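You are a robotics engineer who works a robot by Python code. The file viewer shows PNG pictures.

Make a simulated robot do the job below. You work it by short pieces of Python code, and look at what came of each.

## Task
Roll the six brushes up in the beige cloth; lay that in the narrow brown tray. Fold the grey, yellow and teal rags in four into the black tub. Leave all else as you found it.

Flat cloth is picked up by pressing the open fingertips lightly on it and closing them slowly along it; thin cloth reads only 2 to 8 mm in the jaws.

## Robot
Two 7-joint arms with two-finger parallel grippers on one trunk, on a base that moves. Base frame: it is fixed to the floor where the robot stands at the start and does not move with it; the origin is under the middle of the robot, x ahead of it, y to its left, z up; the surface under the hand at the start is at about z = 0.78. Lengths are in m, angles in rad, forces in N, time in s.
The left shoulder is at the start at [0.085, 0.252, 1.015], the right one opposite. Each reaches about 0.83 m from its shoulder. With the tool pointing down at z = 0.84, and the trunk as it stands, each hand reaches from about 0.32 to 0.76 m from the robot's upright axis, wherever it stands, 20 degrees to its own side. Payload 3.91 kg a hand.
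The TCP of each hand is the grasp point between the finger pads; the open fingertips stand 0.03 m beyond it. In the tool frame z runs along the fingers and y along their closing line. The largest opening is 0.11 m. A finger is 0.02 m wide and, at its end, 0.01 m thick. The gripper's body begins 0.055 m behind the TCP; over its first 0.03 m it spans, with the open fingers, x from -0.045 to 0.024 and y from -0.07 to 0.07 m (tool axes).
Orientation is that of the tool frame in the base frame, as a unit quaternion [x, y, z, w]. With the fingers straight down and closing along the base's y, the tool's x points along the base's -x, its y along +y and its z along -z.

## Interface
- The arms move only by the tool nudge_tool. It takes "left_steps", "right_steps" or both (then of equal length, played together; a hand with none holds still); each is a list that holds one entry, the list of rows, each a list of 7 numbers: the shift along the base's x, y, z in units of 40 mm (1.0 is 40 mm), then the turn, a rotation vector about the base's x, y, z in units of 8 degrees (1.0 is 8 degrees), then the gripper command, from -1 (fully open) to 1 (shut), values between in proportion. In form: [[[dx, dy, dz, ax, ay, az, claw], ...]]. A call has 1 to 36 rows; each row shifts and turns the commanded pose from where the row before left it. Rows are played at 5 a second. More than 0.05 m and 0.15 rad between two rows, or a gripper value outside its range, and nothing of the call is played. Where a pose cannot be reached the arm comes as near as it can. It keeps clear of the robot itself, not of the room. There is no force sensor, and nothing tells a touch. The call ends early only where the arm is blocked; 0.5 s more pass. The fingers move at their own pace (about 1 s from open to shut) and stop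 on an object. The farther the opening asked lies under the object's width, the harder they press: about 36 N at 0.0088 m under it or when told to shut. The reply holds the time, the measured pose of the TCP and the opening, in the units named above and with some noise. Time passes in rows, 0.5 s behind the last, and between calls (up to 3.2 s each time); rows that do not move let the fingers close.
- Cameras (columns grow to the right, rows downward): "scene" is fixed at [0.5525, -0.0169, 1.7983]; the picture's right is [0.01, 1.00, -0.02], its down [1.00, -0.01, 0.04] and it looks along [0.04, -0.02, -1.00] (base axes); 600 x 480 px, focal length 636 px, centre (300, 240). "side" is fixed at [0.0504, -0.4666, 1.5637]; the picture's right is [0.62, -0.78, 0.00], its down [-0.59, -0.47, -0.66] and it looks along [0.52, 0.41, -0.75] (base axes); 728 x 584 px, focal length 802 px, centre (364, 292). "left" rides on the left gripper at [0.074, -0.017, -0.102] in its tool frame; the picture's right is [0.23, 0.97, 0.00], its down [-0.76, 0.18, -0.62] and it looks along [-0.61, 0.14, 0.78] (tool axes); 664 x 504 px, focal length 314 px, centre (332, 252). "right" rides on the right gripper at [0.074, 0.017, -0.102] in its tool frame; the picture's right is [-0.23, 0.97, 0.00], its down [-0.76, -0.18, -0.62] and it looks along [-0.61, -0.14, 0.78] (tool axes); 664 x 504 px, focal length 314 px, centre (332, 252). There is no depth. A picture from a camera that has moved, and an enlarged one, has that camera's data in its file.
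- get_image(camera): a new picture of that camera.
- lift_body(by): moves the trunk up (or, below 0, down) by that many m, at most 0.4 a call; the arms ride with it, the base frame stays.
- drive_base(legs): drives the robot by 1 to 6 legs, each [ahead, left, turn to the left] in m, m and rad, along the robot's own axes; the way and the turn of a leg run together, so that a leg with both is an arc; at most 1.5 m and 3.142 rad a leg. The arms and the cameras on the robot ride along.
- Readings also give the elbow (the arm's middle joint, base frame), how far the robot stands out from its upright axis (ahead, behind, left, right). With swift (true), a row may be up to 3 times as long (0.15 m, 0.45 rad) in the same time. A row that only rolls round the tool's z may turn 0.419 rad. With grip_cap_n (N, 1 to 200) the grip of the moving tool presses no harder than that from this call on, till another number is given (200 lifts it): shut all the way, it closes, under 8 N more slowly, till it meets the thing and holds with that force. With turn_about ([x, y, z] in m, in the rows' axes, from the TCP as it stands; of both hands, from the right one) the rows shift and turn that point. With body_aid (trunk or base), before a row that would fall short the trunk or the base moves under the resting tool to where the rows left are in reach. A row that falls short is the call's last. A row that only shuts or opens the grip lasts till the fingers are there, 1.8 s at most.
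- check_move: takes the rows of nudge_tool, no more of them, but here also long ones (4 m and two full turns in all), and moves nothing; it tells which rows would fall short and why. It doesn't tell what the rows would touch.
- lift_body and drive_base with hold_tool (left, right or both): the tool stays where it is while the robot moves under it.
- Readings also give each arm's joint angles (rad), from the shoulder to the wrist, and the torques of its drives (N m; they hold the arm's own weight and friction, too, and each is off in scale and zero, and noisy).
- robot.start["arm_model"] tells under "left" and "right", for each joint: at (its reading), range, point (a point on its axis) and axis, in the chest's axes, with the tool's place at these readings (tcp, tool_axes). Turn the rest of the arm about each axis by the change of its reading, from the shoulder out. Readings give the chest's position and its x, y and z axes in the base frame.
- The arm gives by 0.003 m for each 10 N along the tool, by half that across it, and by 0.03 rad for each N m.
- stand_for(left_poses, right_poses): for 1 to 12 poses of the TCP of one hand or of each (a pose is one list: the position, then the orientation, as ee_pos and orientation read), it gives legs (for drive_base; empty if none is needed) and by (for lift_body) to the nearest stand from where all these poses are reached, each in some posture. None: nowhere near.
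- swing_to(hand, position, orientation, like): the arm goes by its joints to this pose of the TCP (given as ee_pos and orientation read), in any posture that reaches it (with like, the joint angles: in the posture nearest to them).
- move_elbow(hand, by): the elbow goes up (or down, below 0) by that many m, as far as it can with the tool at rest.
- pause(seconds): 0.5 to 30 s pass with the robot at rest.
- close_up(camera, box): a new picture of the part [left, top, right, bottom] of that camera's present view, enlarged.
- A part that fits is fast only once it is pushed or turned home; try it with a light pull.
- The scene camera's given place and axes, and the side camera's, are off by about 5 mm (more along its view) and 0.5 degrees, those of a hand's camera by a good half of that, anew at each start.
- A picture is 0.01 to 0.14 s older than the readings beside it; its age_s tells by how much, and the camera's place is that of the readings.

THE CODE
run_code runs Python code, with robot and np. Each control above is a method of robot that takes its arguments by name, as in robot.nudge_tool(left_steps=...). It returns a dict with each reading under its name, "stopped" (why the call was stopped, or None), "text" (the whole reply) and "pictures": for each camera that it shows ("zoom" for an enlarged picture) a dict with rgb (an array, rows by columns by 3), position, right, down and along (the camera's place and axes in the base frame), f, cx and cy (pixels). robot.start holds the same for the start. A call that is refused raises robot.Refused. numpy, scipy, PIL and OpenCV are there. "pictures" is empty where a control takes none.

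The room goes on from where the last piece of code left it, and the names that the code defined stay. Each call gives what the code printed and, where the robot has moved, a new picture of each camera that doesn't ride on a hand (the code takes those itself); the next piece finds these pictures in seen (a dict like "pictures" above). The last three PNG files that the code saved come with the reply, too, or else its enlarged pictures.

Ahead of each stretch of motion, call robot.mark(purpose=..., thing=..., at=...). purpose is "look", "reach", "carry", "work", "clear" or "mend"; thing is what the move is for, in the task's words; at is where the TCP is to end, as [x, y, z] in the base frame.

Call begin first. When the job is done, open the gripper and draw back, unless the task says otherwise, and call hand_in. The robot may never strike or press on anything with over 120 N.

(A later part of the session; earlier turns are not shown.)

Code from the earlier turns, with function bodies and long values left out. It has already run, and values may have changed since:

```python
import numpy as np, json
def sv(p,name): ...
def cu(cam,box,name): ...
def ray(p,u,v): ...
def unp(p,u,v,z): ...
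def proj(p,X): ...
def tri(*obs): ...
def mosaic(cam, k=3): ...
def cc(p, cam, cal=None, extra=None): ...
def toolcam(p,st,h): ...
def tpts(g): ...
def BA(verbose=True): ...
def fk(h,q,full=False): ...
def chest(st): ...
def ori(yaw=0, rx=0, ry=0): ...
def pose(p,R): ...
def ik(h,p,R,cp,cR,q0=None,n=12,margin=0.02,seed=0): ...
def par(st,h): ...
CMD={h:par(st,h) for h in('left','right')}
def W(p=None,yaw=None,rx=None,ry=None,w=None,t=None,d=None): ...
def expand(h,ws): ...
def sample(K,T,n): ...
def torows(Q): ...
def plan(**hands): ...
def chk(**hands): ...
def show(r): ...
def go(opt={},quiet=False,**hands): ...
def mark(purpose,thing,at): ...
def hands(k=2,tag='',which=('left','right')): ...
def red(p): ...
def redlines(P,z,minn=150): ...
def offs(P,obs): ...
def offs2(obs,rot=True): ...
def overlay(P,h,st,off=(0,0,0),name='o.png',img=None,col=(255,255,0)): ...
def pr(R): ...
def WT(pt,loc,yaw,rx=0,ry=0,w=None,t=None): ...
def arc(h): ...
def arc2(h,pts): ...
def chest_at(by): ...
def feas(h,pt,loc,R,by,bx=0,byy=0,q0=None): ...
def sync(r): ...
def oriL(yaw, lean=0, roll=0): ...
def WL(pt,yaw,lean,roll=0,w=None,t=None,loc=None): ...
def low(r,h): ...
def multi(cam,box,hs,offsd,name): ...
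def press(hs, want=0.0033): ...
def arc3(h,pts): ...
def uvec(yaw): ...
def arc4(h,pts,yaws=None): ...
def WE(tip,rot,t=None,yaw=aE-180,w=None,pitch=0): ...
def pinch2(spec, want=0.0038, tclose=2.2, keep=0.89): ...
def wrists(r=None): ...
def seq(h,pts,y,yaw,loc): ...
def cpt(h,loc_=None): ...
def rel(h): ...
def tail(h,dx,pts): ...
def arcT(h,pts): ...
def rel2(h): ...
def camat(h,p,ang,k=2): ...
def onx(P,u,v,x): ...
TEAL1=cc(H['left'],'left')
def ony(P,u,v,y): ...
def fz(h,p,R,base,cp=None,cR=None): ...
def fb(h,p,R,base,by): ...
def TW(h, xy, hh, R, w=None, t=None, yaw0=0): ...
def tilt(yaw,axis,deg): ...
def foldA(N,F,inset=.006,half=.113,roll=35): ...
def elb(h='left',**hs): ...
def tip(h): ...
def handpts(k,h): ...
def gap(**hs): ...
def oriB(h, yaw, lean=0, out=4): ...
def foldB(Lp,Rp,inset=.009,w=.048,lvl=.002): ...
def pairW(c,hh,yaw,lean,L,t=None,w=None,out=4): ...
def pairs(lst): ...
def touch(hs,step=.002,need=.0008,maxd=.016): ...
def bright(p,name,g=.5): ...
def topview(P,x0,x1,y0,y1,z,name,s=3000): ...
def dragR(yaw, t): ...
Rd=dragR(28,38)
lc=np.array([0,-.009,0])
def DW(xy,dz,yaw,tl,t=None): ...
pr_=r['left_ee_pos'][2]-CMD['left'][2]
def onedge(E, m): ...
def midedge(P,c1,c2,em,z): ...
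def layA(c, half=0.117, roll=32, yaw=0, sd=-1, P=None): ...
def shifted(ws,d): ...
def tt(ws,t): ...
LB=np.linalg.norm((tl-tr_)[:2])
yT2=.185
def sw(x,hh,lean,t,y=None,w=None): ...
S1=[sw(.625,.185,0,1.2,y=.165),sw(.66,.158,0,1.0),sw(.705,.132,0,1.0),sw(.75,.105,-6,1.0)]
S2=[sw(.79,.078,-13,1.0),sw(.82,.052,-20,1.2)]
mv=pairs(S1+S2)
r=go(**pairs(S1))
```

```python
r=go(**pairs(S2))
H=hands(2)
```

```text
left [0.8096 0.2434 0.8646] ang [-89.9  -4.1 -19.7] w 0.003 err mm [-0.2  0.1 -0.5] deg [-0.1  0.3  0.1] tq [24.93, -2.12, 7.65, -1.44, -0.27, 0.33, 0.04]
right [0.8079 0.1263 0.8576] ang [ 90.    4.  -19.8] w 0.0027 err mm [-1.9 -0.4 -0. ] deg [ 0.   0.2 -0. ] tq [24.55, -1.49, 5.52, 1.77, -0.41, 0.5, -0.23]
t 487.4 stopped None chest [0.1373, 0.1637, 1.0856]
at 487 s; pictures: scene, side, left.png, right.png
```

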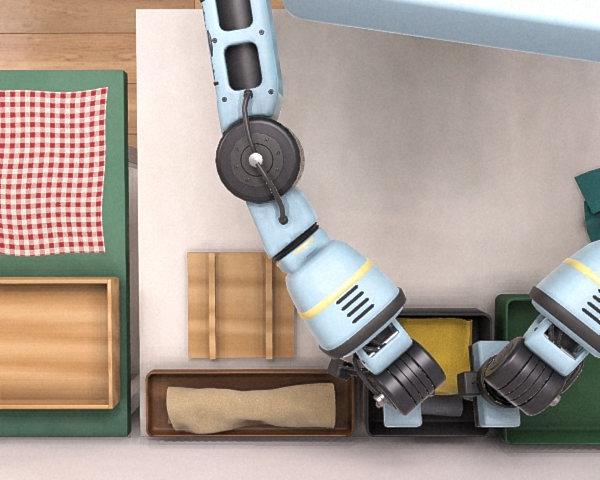

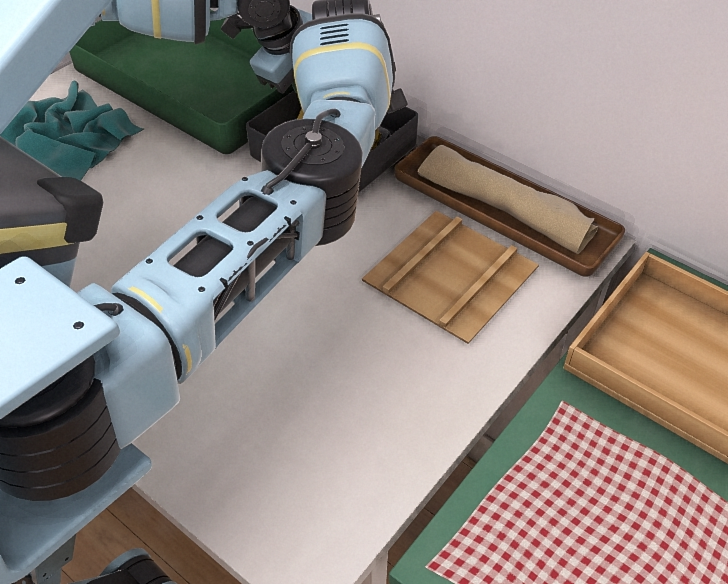

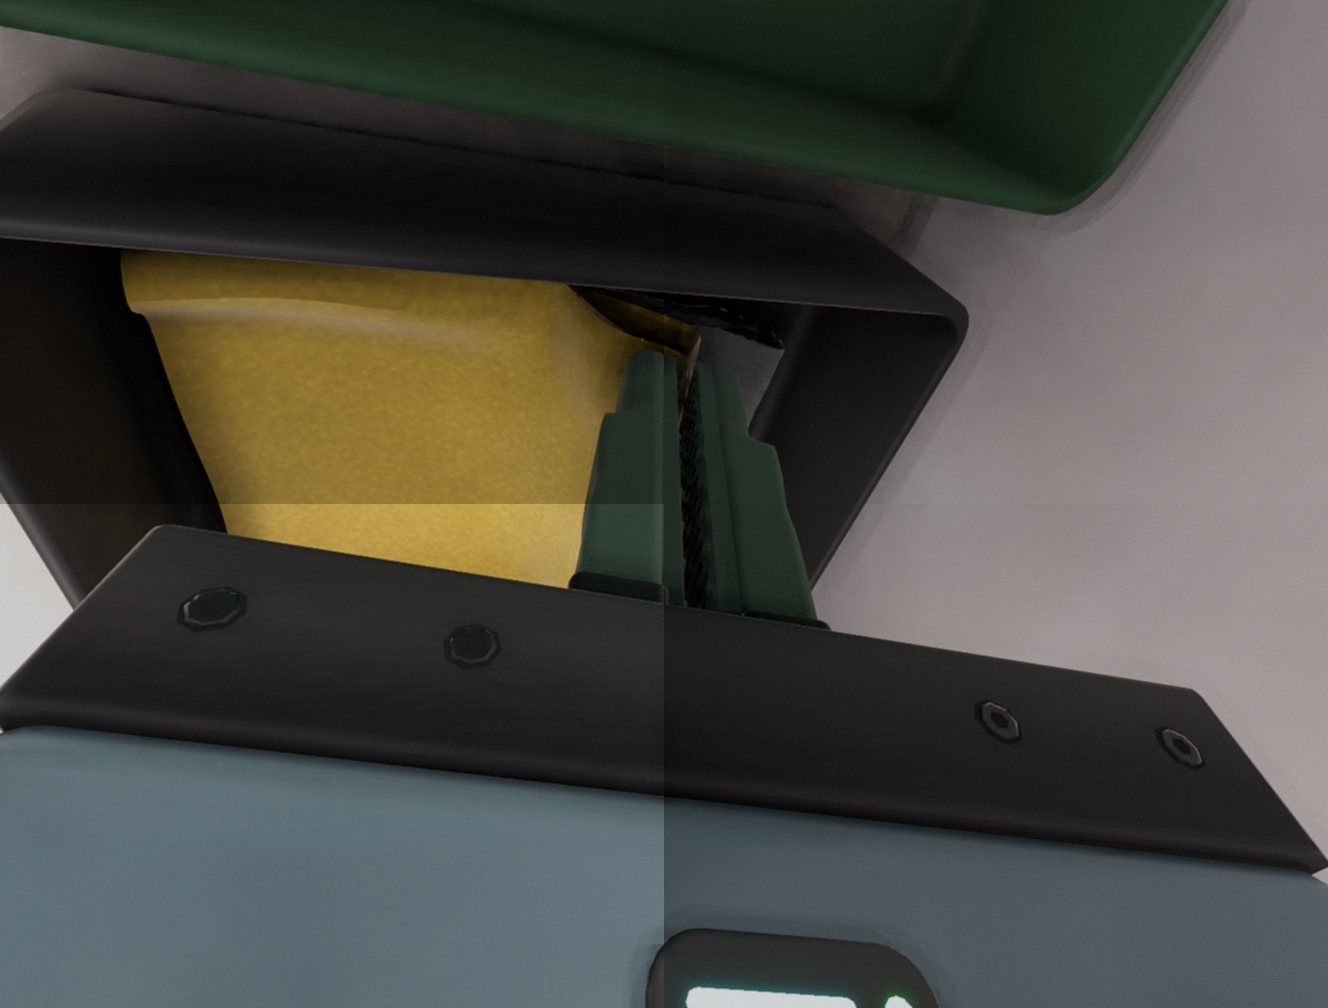

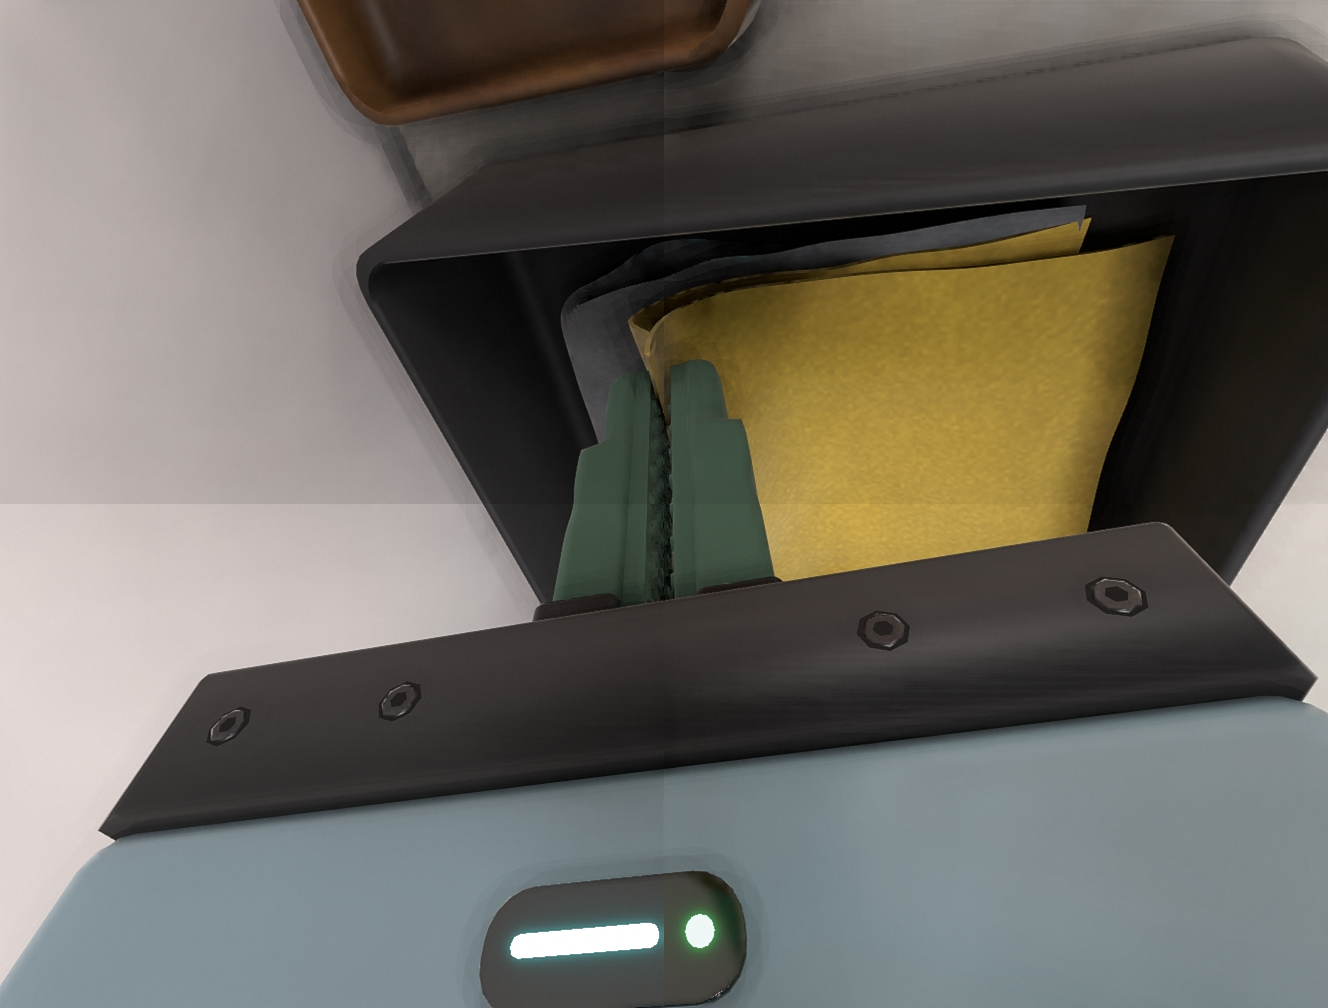

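```python
for n,uv in(('top NR',(1173,237)),('bottom NR',(1090,219)),('grey NR',(1085,206)),('top near mid',(1100,470))):
    print(n,[unp(H['right'],*uv,z).round(3) for z in(.797,.805,.813)])
for n,uv in(('top NL',(123,280)),('top near',(220,505)),('grey FL',(785,347))):
    print(n,[unp(H['left'],*uv,z).round(3) for z in(.80,.81,.82)])
A=cu('scene',[355,290,505,440],'a.png')
```

```text
top NR [array([0.717, 0.112, 0.797]), array([0.72 , 0.109, 0.805]), array([0.722, 0.105, 0.813])]
bottom NR [array([0.732, 0.107, 0.797]), array([0.733, 0.104, 0.805]), array([0.735, 0.1  , 0.813])]
grey NR [array([0.733, 0.104, 0.797]), array([0.735, 0.101, 0.805]), array([0.736, 0.098, 0.813])]
top near mid [array([0.718, 0.173, 0.797]), array([0.72 , 0.166, 0.805]), array([0.722, 0.159, 0.813])]
top NL [array([0.71 , 0.246, 0.8  ]), array([0.713, 0.251, 0.81 ]), array([0.716, 0.256, 0.82 ])]
top near [array([0.713, 0.181, 0.8  ]), array([0.717, 0.191, 0.81 ]), array([0.72, 0.2 , 0.82])]
grey FL [array([0.873, 0.237, 0.8  ]), array([0.866, 0.243, 0.81 ]), array([0.858, 0.249, 0.82 ])]
at 487 s; pictures: a.png
```

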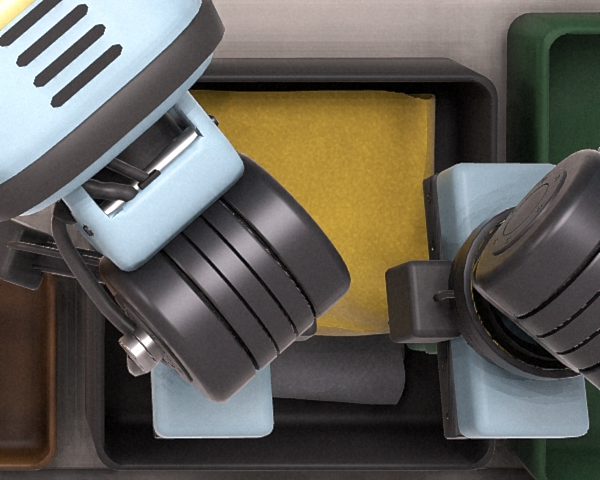

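```python
mv=pairs([sw(.828,.044,-24,.8),sw(.833,.044,-24,.8,w=.018),sw(.834,.075,-22,.8),sw(.815,.13,-14,1.0)])
rr=chk(**mv);assert 'every row' in rr['text']
mark('clear','yellow rag',mv['left'][-1]['p'])
r=go(**mv)
H=hands(2)
```

```text
17 rows: every row is in reach
left [0.8078 0.2432 0.9432] ang [-90.3  -4.4 -14.1] w 0.0181 err mm [ 0.  -0.1 -0.8] deg [-0.4 -0.2 -0.4] tq [25.53, -2.04, 6.63, -1.6, -0.24, 0.22, 0.04]
right [0.806 0.126 0.937] ang [ 90.    4.4 -14. ] w 0.0181 err mm [-1.8 -0.7  0.5] deg [0.4 0.  0.1] tq [24.41, -1.42, 3.31, 1.52, -0.17, 0.34, -0.33]
t 491.1 stopped None chest [0.1372, 0.1637, 1.0865]
at 491 s; pictures: scene, side, left.png, right.png
```

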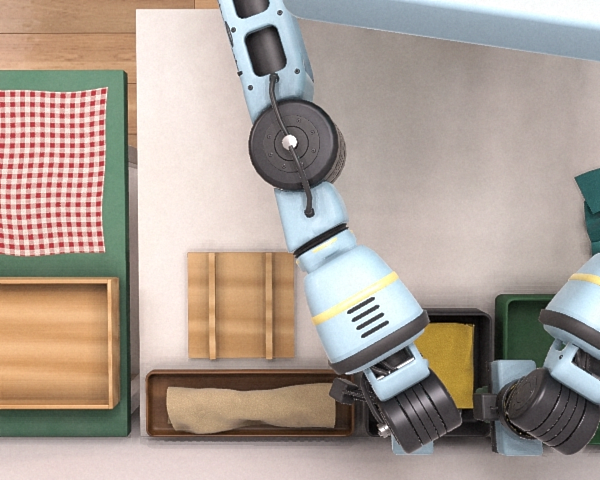

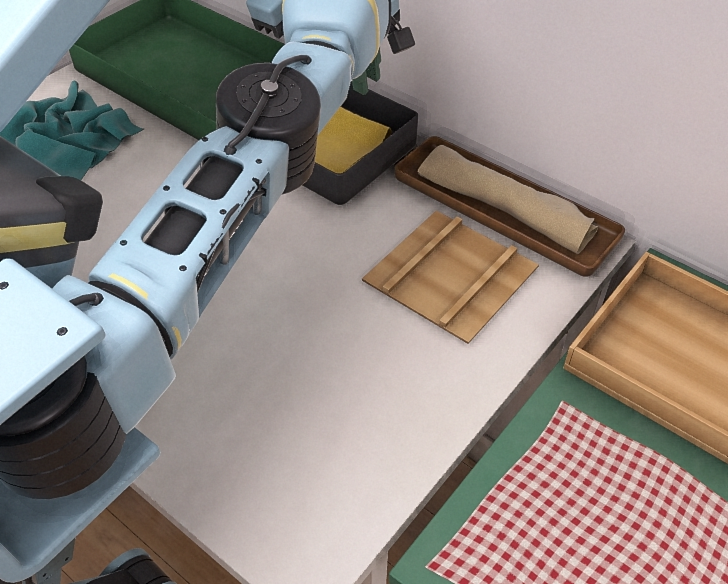

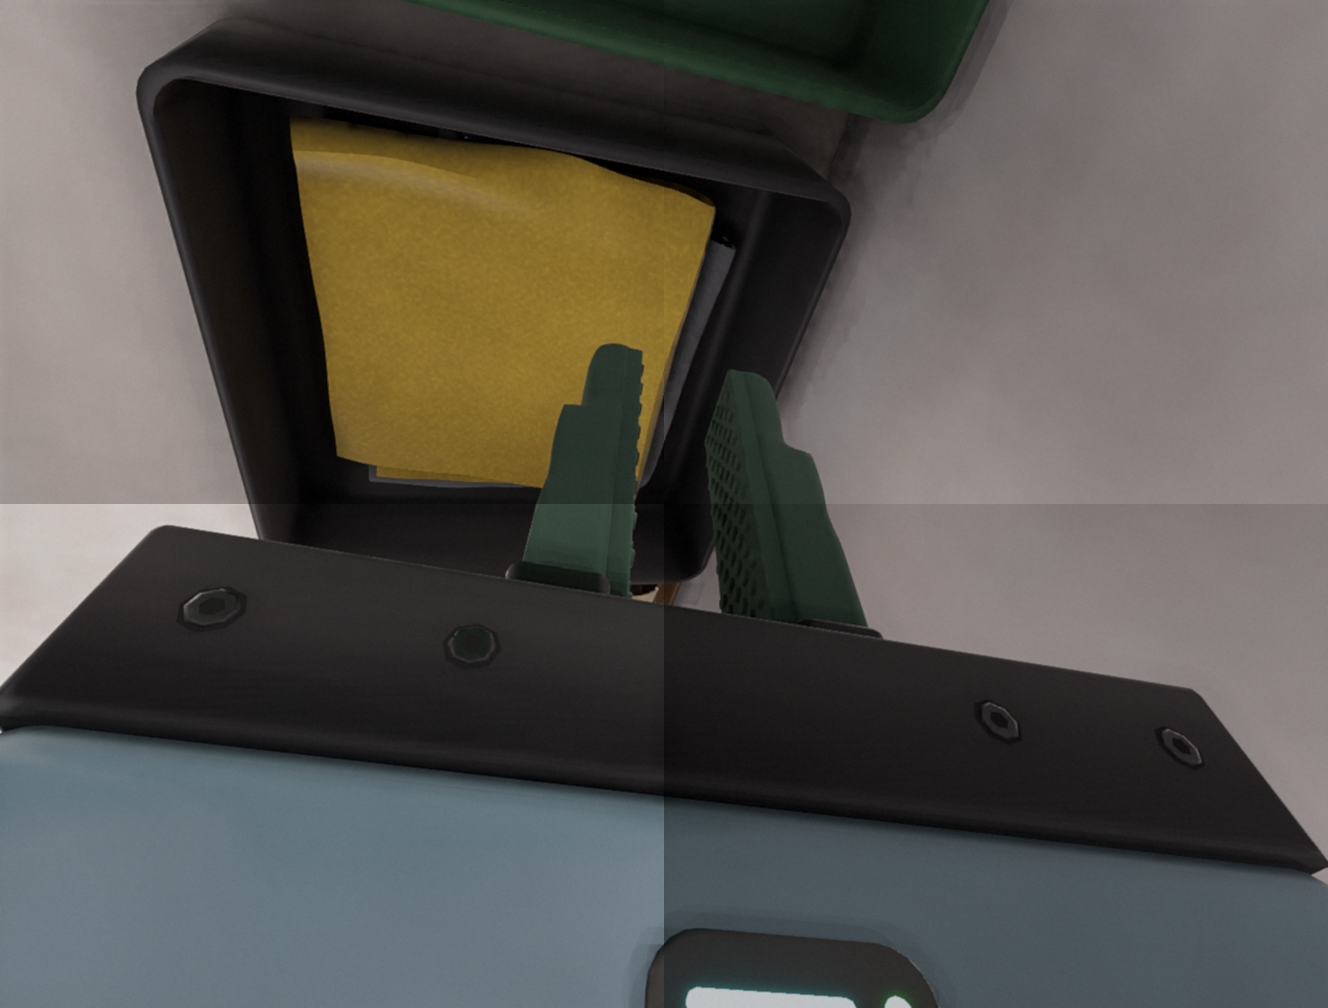

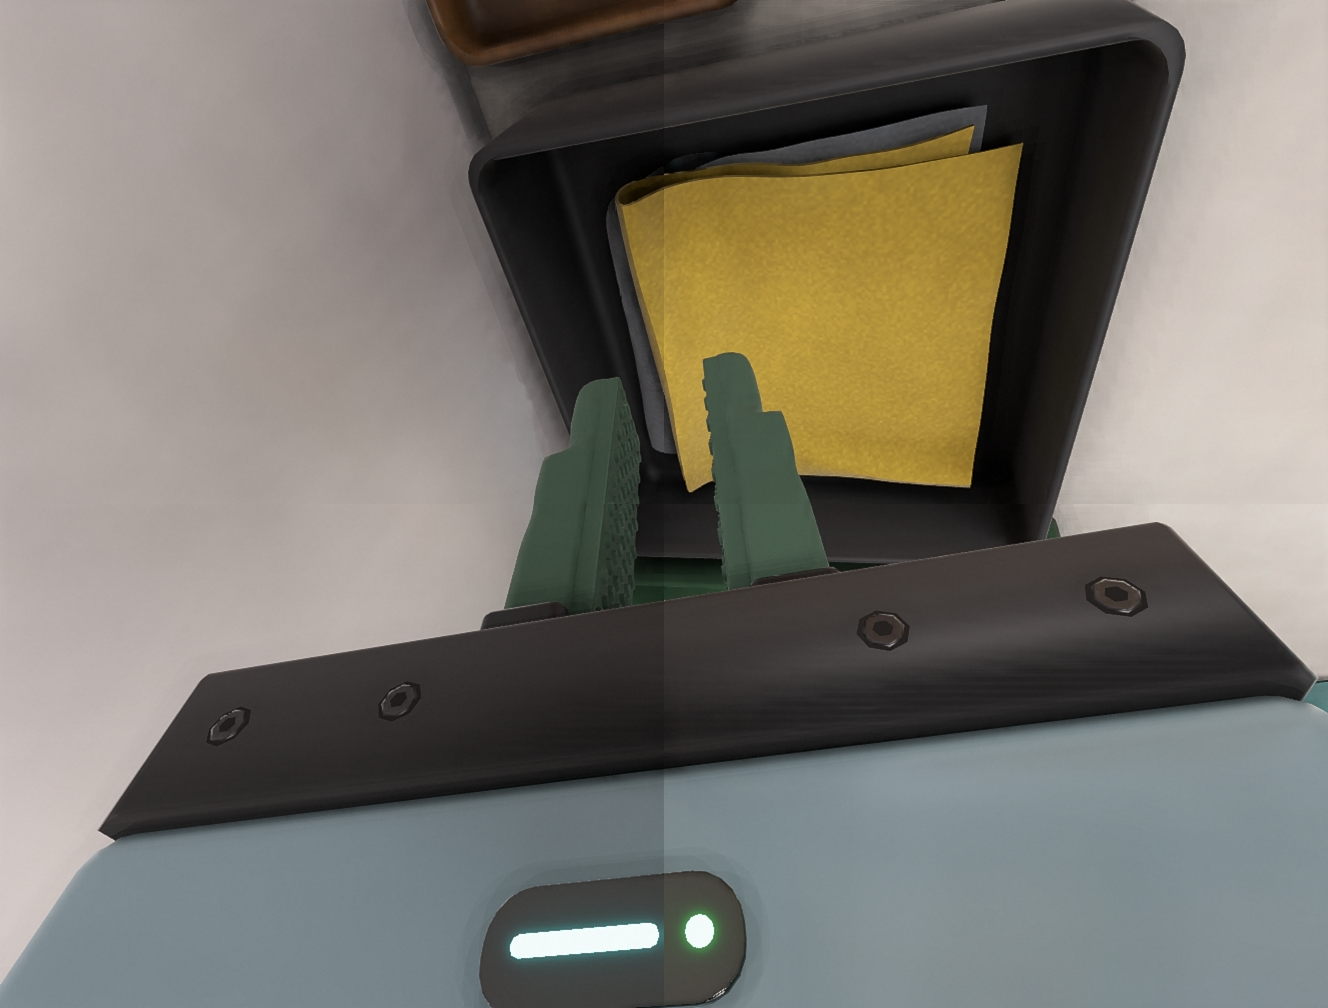

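```python
L_,R_=H['left'],H['right']
print('NL',tri((L_,291,120),(R_,971,487)));print('FL',tri((L_,715,206),(R_,690,491)));print('NR',tri((L_,337,457),(R_,1022,143)));print('NR low',tri((L_,377,477),(R_,974,126)))
YT=H
Sd=cu('side',[290,80,430,200],'a.png')
T2=cu('side',[0,70,160,200],'b.png')
topview(TEAL1,.42,.72,.38,.70,.785,'c.png')
```

```text
NL (array([0.722 , 0.2566, 0.8019]), [0.0019, 0.0019])
FL (array([0.8544, 0.2534, 0.8053]), [0.0016, 0.0016])
NR (array([0.7187, 0.1189, 0.7942]), [0.0025, 0.0025])
NR low (array([0.734 , 0.1105, 0.798 ]), [0.0017, 0.0017])
at 491 s; pictures: a.png, b.png, c.png
```

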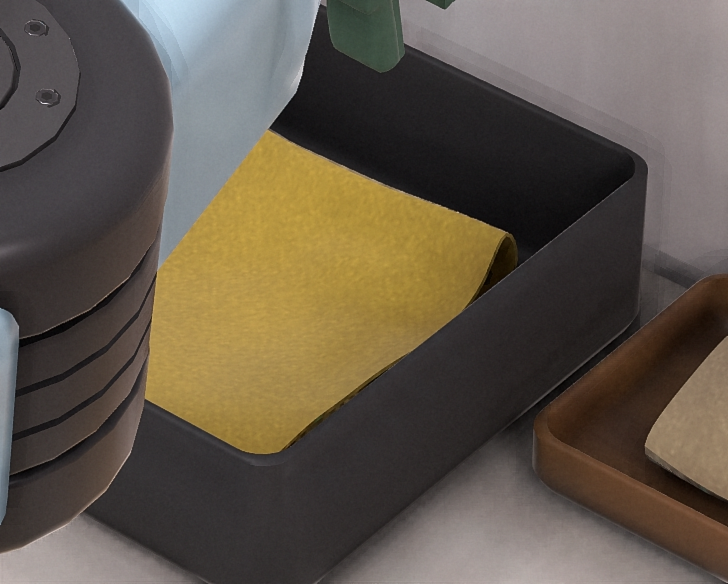

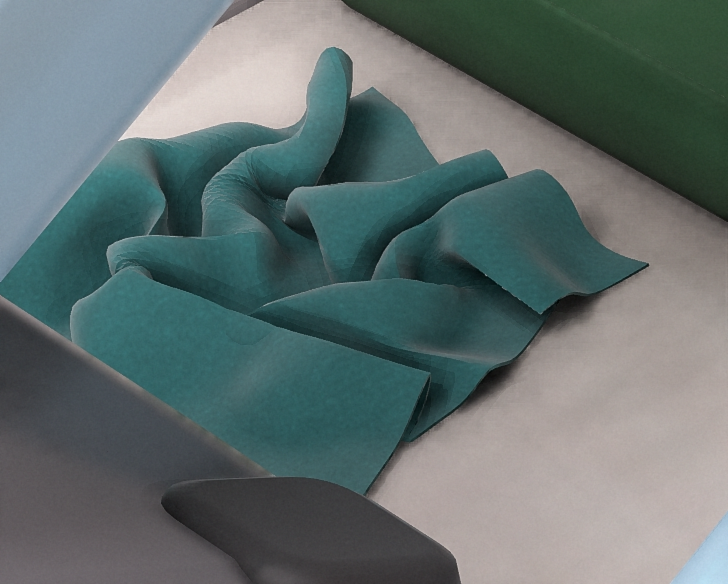

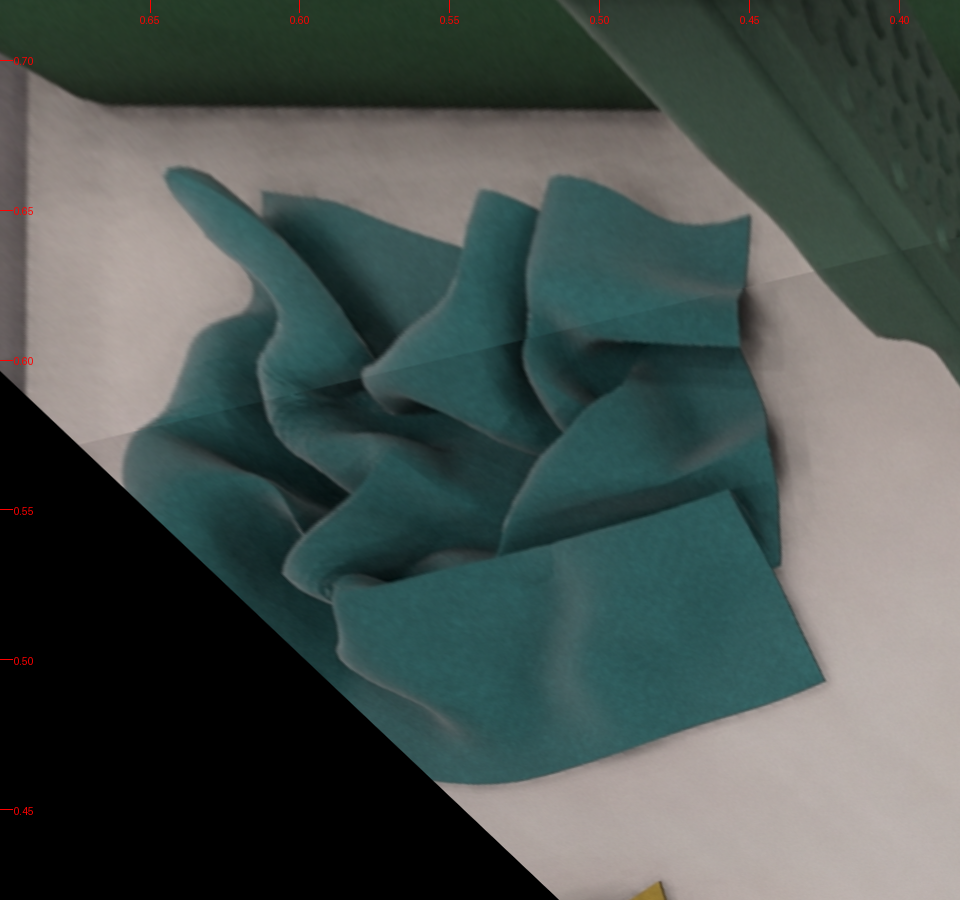

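```python
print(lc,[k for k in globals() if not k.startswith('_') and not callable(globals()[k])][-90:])
mark('reach','teal rag',[.683,.158,.943])
r=robot.drive_base(legs=[[-.1245,-.0845,0]]);print(r['stopped']);sync(r);show(r)
```

```text
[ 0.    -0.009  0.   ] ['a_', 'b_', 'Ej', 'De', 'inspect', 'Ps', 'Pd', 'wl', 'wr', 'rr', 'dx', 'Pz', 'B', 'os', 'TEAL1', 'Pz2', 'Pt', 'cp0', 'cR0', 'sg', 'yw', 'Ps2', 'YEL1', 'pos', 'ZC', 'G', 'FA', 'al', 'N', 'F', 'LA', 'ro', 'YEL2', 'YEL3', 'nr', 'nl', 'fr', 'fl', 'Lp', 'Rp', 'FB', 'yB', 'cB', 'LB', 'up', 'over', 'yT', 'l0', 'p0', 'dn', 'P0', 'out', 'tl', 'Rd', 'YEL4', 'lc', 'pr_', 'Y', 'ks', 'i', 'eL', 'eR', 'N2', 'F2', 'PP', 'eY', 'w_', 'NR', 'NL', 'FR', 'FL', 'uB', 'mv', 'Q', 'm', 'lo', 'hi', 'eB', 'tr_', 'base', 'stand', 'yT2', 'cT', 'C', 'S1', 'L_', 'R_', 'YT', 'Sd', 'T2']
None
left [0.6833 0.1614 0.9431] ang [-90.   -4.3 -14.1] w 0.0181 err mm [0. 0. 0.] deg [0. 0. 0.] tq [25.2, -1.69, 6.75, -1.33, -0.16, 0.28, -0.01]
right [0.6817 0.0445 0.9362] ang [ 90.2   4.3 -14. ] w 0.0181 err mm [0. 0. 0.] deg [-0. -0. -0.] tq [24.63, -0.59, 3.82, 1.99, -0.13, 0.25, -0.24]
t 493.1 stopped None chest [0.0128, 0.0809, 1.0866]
at 493 s; pictures: scene, side
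```

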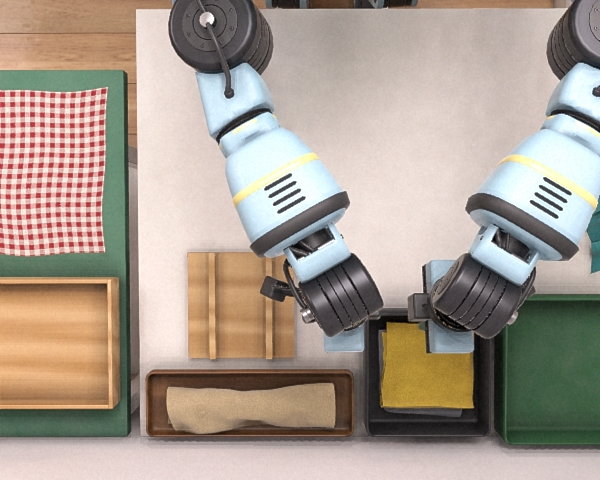

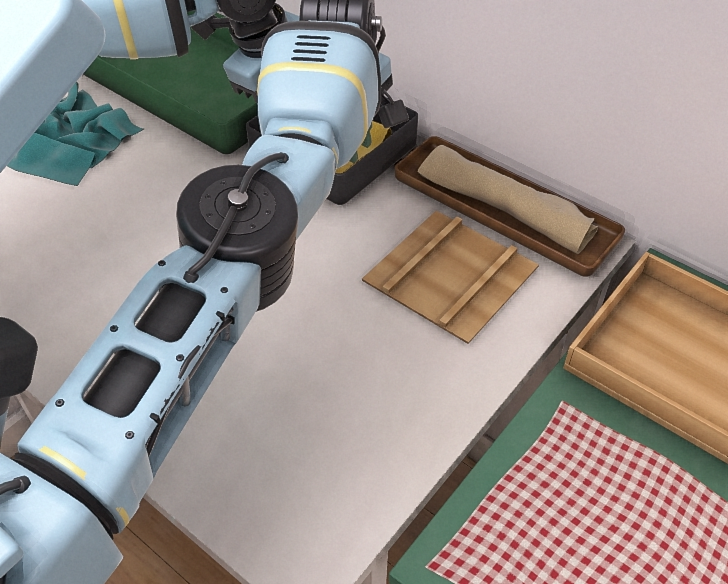

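```python
print(pr(Rd),pr_ if not callable(pr_) else '')
cN=np.array([.502,.446])
yw,tlt=0,20
pre=dict(DW(cN+[0,-.005],.03,yw,tlt,t=1.4),w=0)
mvL=[W([.585,.30,.91],yaw=-45,rx=8,ry=-6,w=0,t=1.3),pre]
mvR=[W([.62,-.08,.93],yaw=45,rx=2,ry=-6,w=.03,t=1.3),W([.53,-.20,.91],yaw=-10,rx=0,ry=0,w=.044,t=1.4)]
drag=[DW(cN,.004,yw,tlt,t=.6),DW(cN,-.002,yw,tlt,t=.5),DW([.475,.33],-.002,yw,tlt,t=2),DW([.445,.17],-.002,yw,tlt*.6,t=2),DW([.43,.0],-.002,yw,tlt*.3,t=2)]
chk(left=mvL,right=mvR);gap(left=mvL,right=mvR);o=elb(left=mvL+drag);chk(left=mvL+drag)
print(o[::3,:3].round(3))
```

```text
{'yaw': np.float64(34.00946725471694), 'rx': np.float64(32.928827125133026), 'ry': np.float64(20.142602099055804)} 0.002318724113867243
18 rows: every row is in reach
hand gap min 0.033 at 0 of 19
left elbow y max 0.564 end [0.36  0.282 1.056] z min 1.056 wrist y max 0.379
57 rows: every row is in reach
[[0.362 0.315 1.11 ]
 [0.36  0.37  1.115]
 [0.342 0.445 1.121]
 [0.319 0.495 1.12 ]
 [0.291 0.538 1.115]
 [0.272 0.562 1.105]
 [0.271 0.563 1.094]
 [0.273 0.562 1.09 ]
 [0.275 0.56  1.089]
 [0.283 0.551 1.089]
 [0.297 0.534 1.089]
 [0.311 0.513 1.088]
 [0.324 0.493 1.086]
 [0.334 0.471 1.083]
 [0.344 0.448 1.079]
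 [0.353 0.421 1.074]
 [0.361 0.383 1.069]
 [0.364 0.336 1.063]
 [0.362 0.297 1.058]
 [0.36  0.282 1.056]]
at 493 s; pictures: scene, side
```

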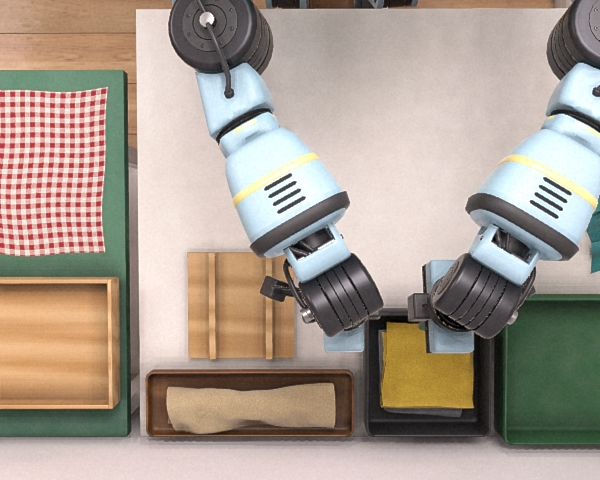

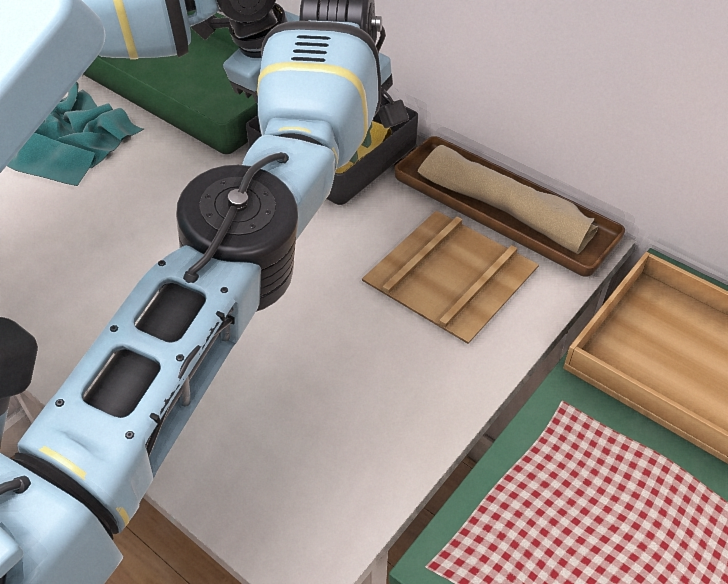

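```python
cN=np.array([.499,.443]);yw,tlt=0,12
pre=dict(DW(cN+[0,-.004],.03,yw,tlt,t=1.4),w=0)
mvL=[W([.585,.30,.905],yaw=-45,rx=5,ry=-6,w=0,t=1.3),pre]
mvR=[W([.62,-.09,.93],yaw=40,rx=2,ry=-6,w=.03,t=1.3),W([.53,-.215,.90],yaw=-20,rx=0,ry=0,w=.044,t=1.4)]
drag=[DW(cN,.004,yw,tlt,t=.6),DW(cN,-.002,yw,tlt,t=.5),DW([.475,.33],-.002,yw,tlt,t=2),DW([.445,.17],-.002,yw,tlt,t=2),DW([.43,.0],-.002,yw,tlt,t=2)]
rr=chk(left=mvL,right=mvR);g=gap(left=mvL,right=mvR);o=elb(left=mvL+drag);r2=chk(left=mvL+drag)
assert 'every row' in rr['text'] and o[:,1].max()<.61 and g>.025
mark('reach','teal rag',drag[1]['p'])
r=go(left=mvL,right=mvR);print(r['left_elbow'])
H=hands(2,which=('left',))
k=plan(left=drag[:2])[0]['left'][-1]
overlay(H['left'],'left',{'left_orientation':ori(*k[3:6]).as_quat(),'left_ee_pos':k[:3]+[0,0,.002],'left_grip_width':0},name='left.png',col=(255,255,0))
```

```text
19 rows: every row is in reach
hand gap min 0.033 at 0 of 20
left elbow y max 0.579 end [0.355 0.256 1.061] z min 1.061 wrist y max 0.406
57 rows: every row is in reach
left [0.4991 0.4415 0.8463] ang [-0.2 12.1  0.2] w 0.0 err mm [ 0.1 -0.1  0.1] deg [ 0.1  0.3 -0.2] tq [18.21, -3.2, 10.03, -1.34, -0.2, -0.1, -0.04]
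right [ 0.5302 -0.2153  0.9001] ang [-20.   -0.2  -0.1] w 0.044 err mm [ 0.2 -0.3  0.1] deg [-0.2 -0.1 -0. ] tq [20.24, -0.66, 9.34, 1.4, -0.1, -0.05, -0.28]
t 497.4 stopped None chest [0.0123, 0.0806, 1.0864]
[0.2549, 0.5789, 1.093]
at 497 s; pictures: scene, side, left.png
```

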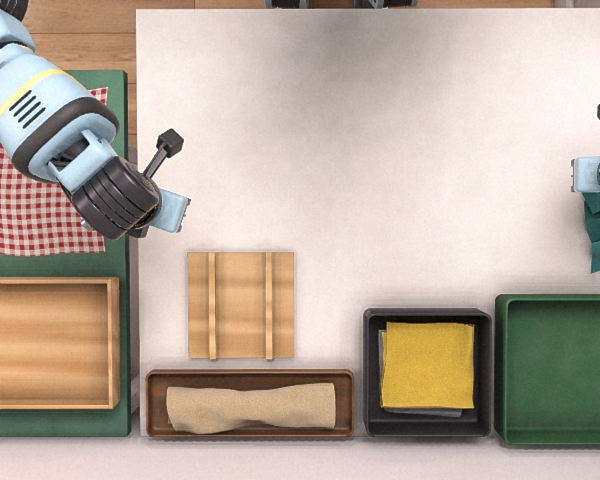

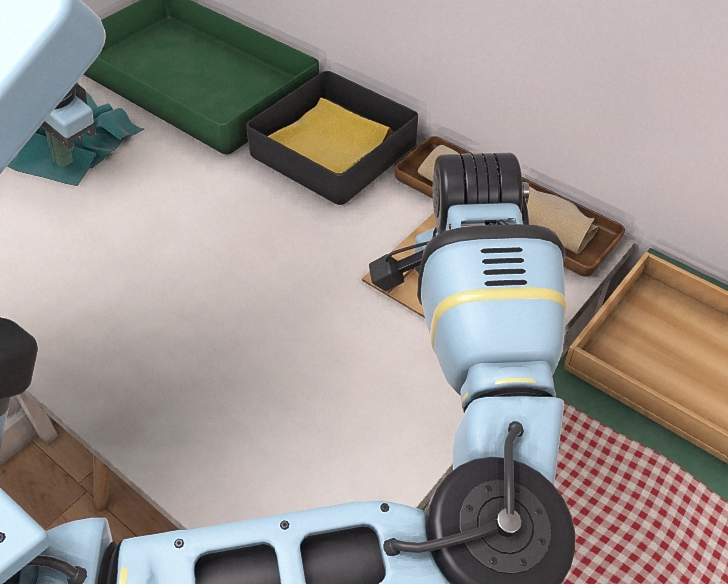

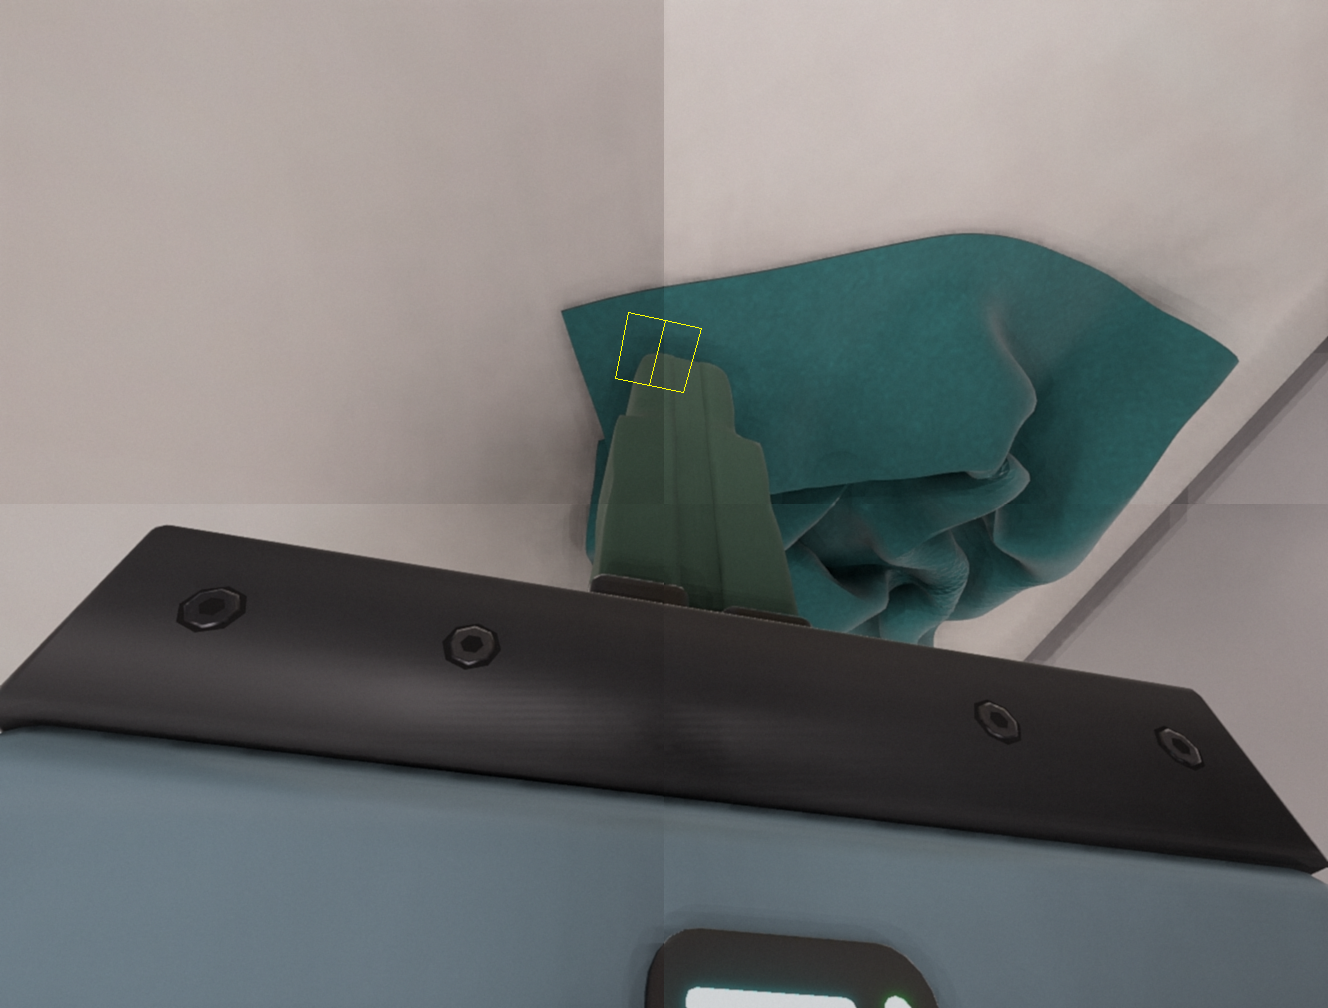

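```python
cN=np.array([.497,.442])
r=go(left=[DW(cN,.004,yw,tlt,t=.6),DW(cN,-.002,yw,tlt,t=.5)])
print(unp(H['left'],563,311,.786),unp(H['left'],1238,358,.786))
```

```text
left [0.4968 0.4441 0.8175] ang [-0.1 12.1 -0.1] w 0.0 err mm [-0.2 -0.5  3.3] deg [ 0.1 -0.1 -0.1] tq [14.96, -2.87, 7.72, -0.28, 0.18, 0.24, 0.02]
right [ 0.5301 -0.2154  0.9002] ang [-20.   -0.2  -0.1] w 0.044 err mm [ 0.1 -0.4  0.2] deg [-0.2 -0.1 -0. ] tq [18.87, 0.63, 9.08, 2.0, -0.05, 0.01, -0.26]
t 498.9 stopped None chest [0.0121, 0.0803, 1.0859]
[0.4906 0.4247 0.786 ] [0.4749 0.6627 0.786 ]
at 499 s; pictures: scene, side
```

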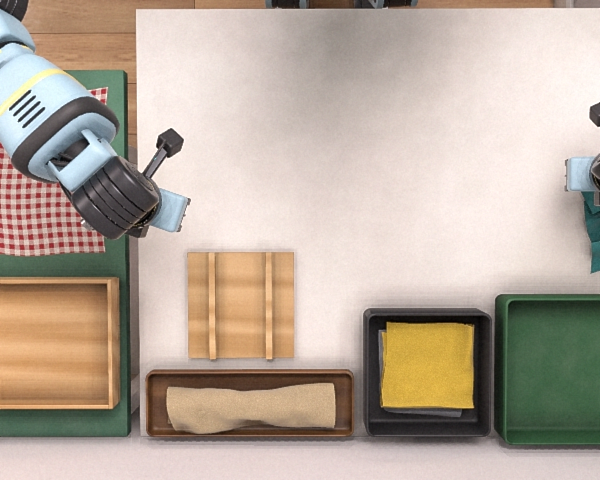

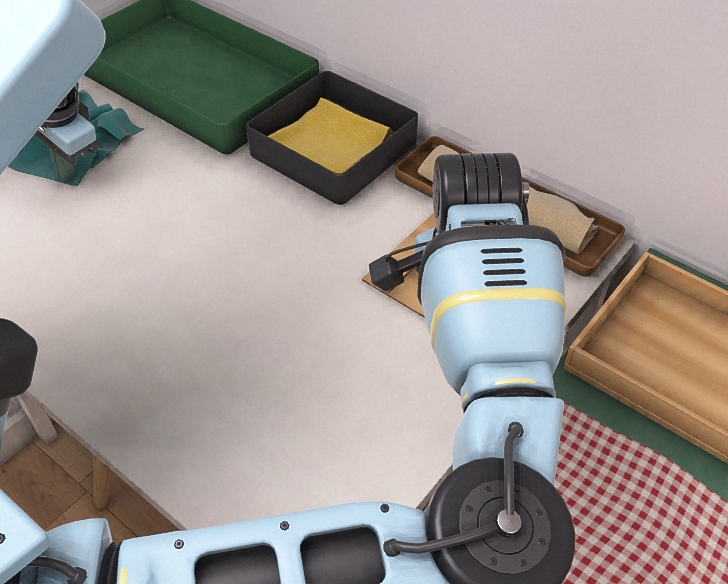

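```python
d1=[DW(cN+[-.006,-.012],-.001,yw,tlt,t=.6),DW([.452,.33],-.0012,yw,tlt,t=1.8),DW([.43,.20],-.0016,yw,tlt,t=1.8)]
rr=chk(left=d1);assert 'every row' in rr['text']
mark('work','teal rag',d1[-1]['p'])
r=go(left=d1)
H=hands(1,which=('left',))
```

```text
21 rows: every row is in reach
left [0.4297 0.2026 0.8173] ang [-0.1 12.2  0.1] w 0.0 err mm [-0.3  0.   2.7] deg [ 0.2  0.1 -0.1] tq [16.28, -2.71, 8.51, 0.07, 0.01, 0.27, 0.0]
right [ 0.5298 -0.2154  0.9003] ang [-20.   -0.2  -0.1] w 0.044 err mm [-0.2 -0.4  0.3] deg [-0.2 -0.1 -0. ] tq [19.97, -0.35, 8.72, 1.75, -0.07, 0.02, -0.27]
t 503.5 stopped None chest [0.0119, 0.0806, 1.0873]
at 504 s; pictures: scene, side, left.png
```

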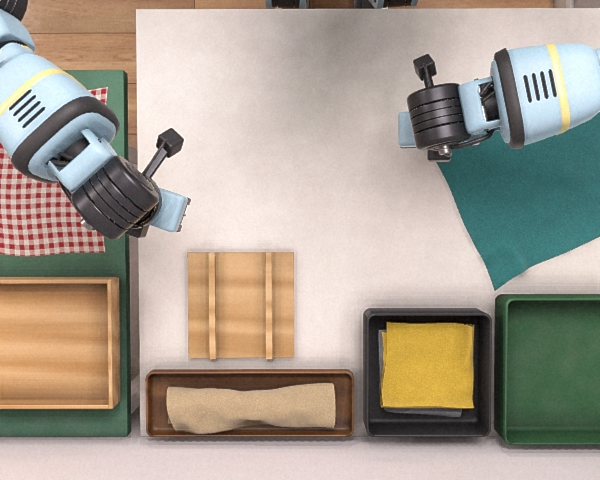

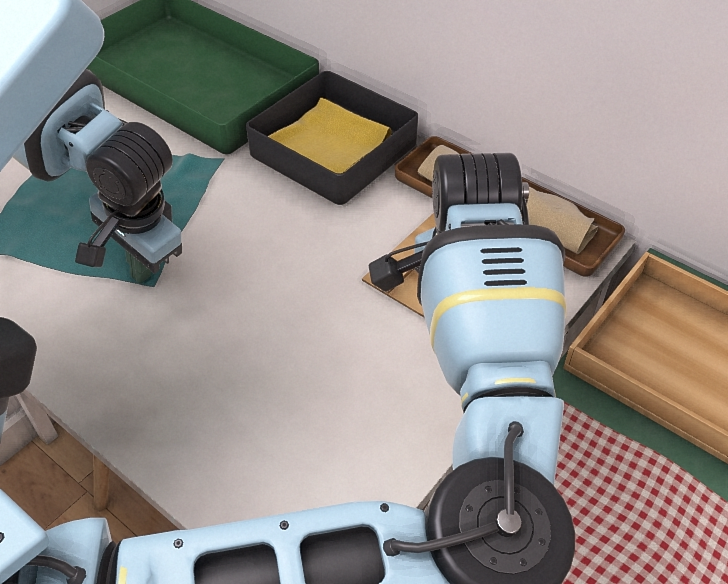

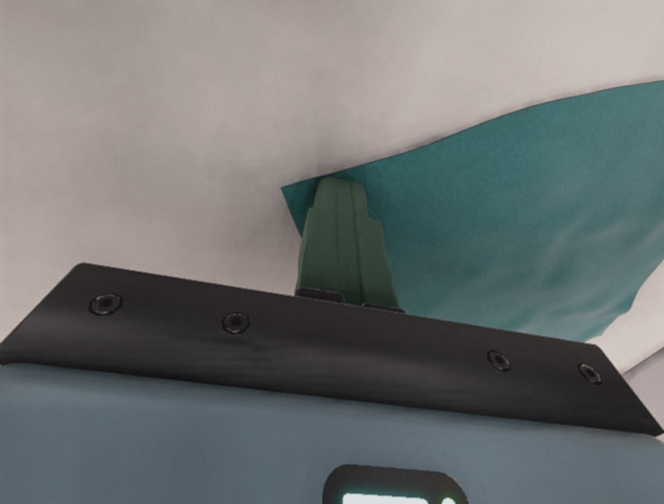

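```python
d2=[DW([.427,.10],-.0012,yw,tlt,t=1.3),DW([.43,.005],-.0012,yw,tlt,t=1.4),DW([.43,.005],.02,yw,tlt,t=.5),dict(DW([.415,.02],.075,yw-10,tlt*.6,t=.8),w=.02)]
rr=chk(left=d2);g=gap(left=d2);assert 'every row' in rr['text'] and g>.03
mark('work','teal rag',d2[1]['p'])
r=go(left=d2)
H=hands(2,which=('left','right'))
```

```text
20 rows: every row is in reach
hand gap min 0.062 at 15 of 21
left [0.4154 0.0253 0.8915] ang [-9.9  7.1 -1.3] w 0.0197 err mm [-0.5  0.2  0.6] deg [ 0.  -0.1  0.2] tq [19.96, -1.3, 10.31, -1.28, 0.0, -0.18, 0.04]
right [ 0.5299 -0.2155  0.8997] ang [-20.   -0.2   0. ] w 0.044 err mm [-0.1 -0.5 -0.3] deg [-0.2  0.  -0. ] tq [20.27, -0.26, 9.47, 2.0, 0.01, -0.04, -0.16]
t 508.0 stopped None chest [0.0124, 0.0803, 1.0865]
at 508 s; pictures: scene, side, left.png, right.png
```

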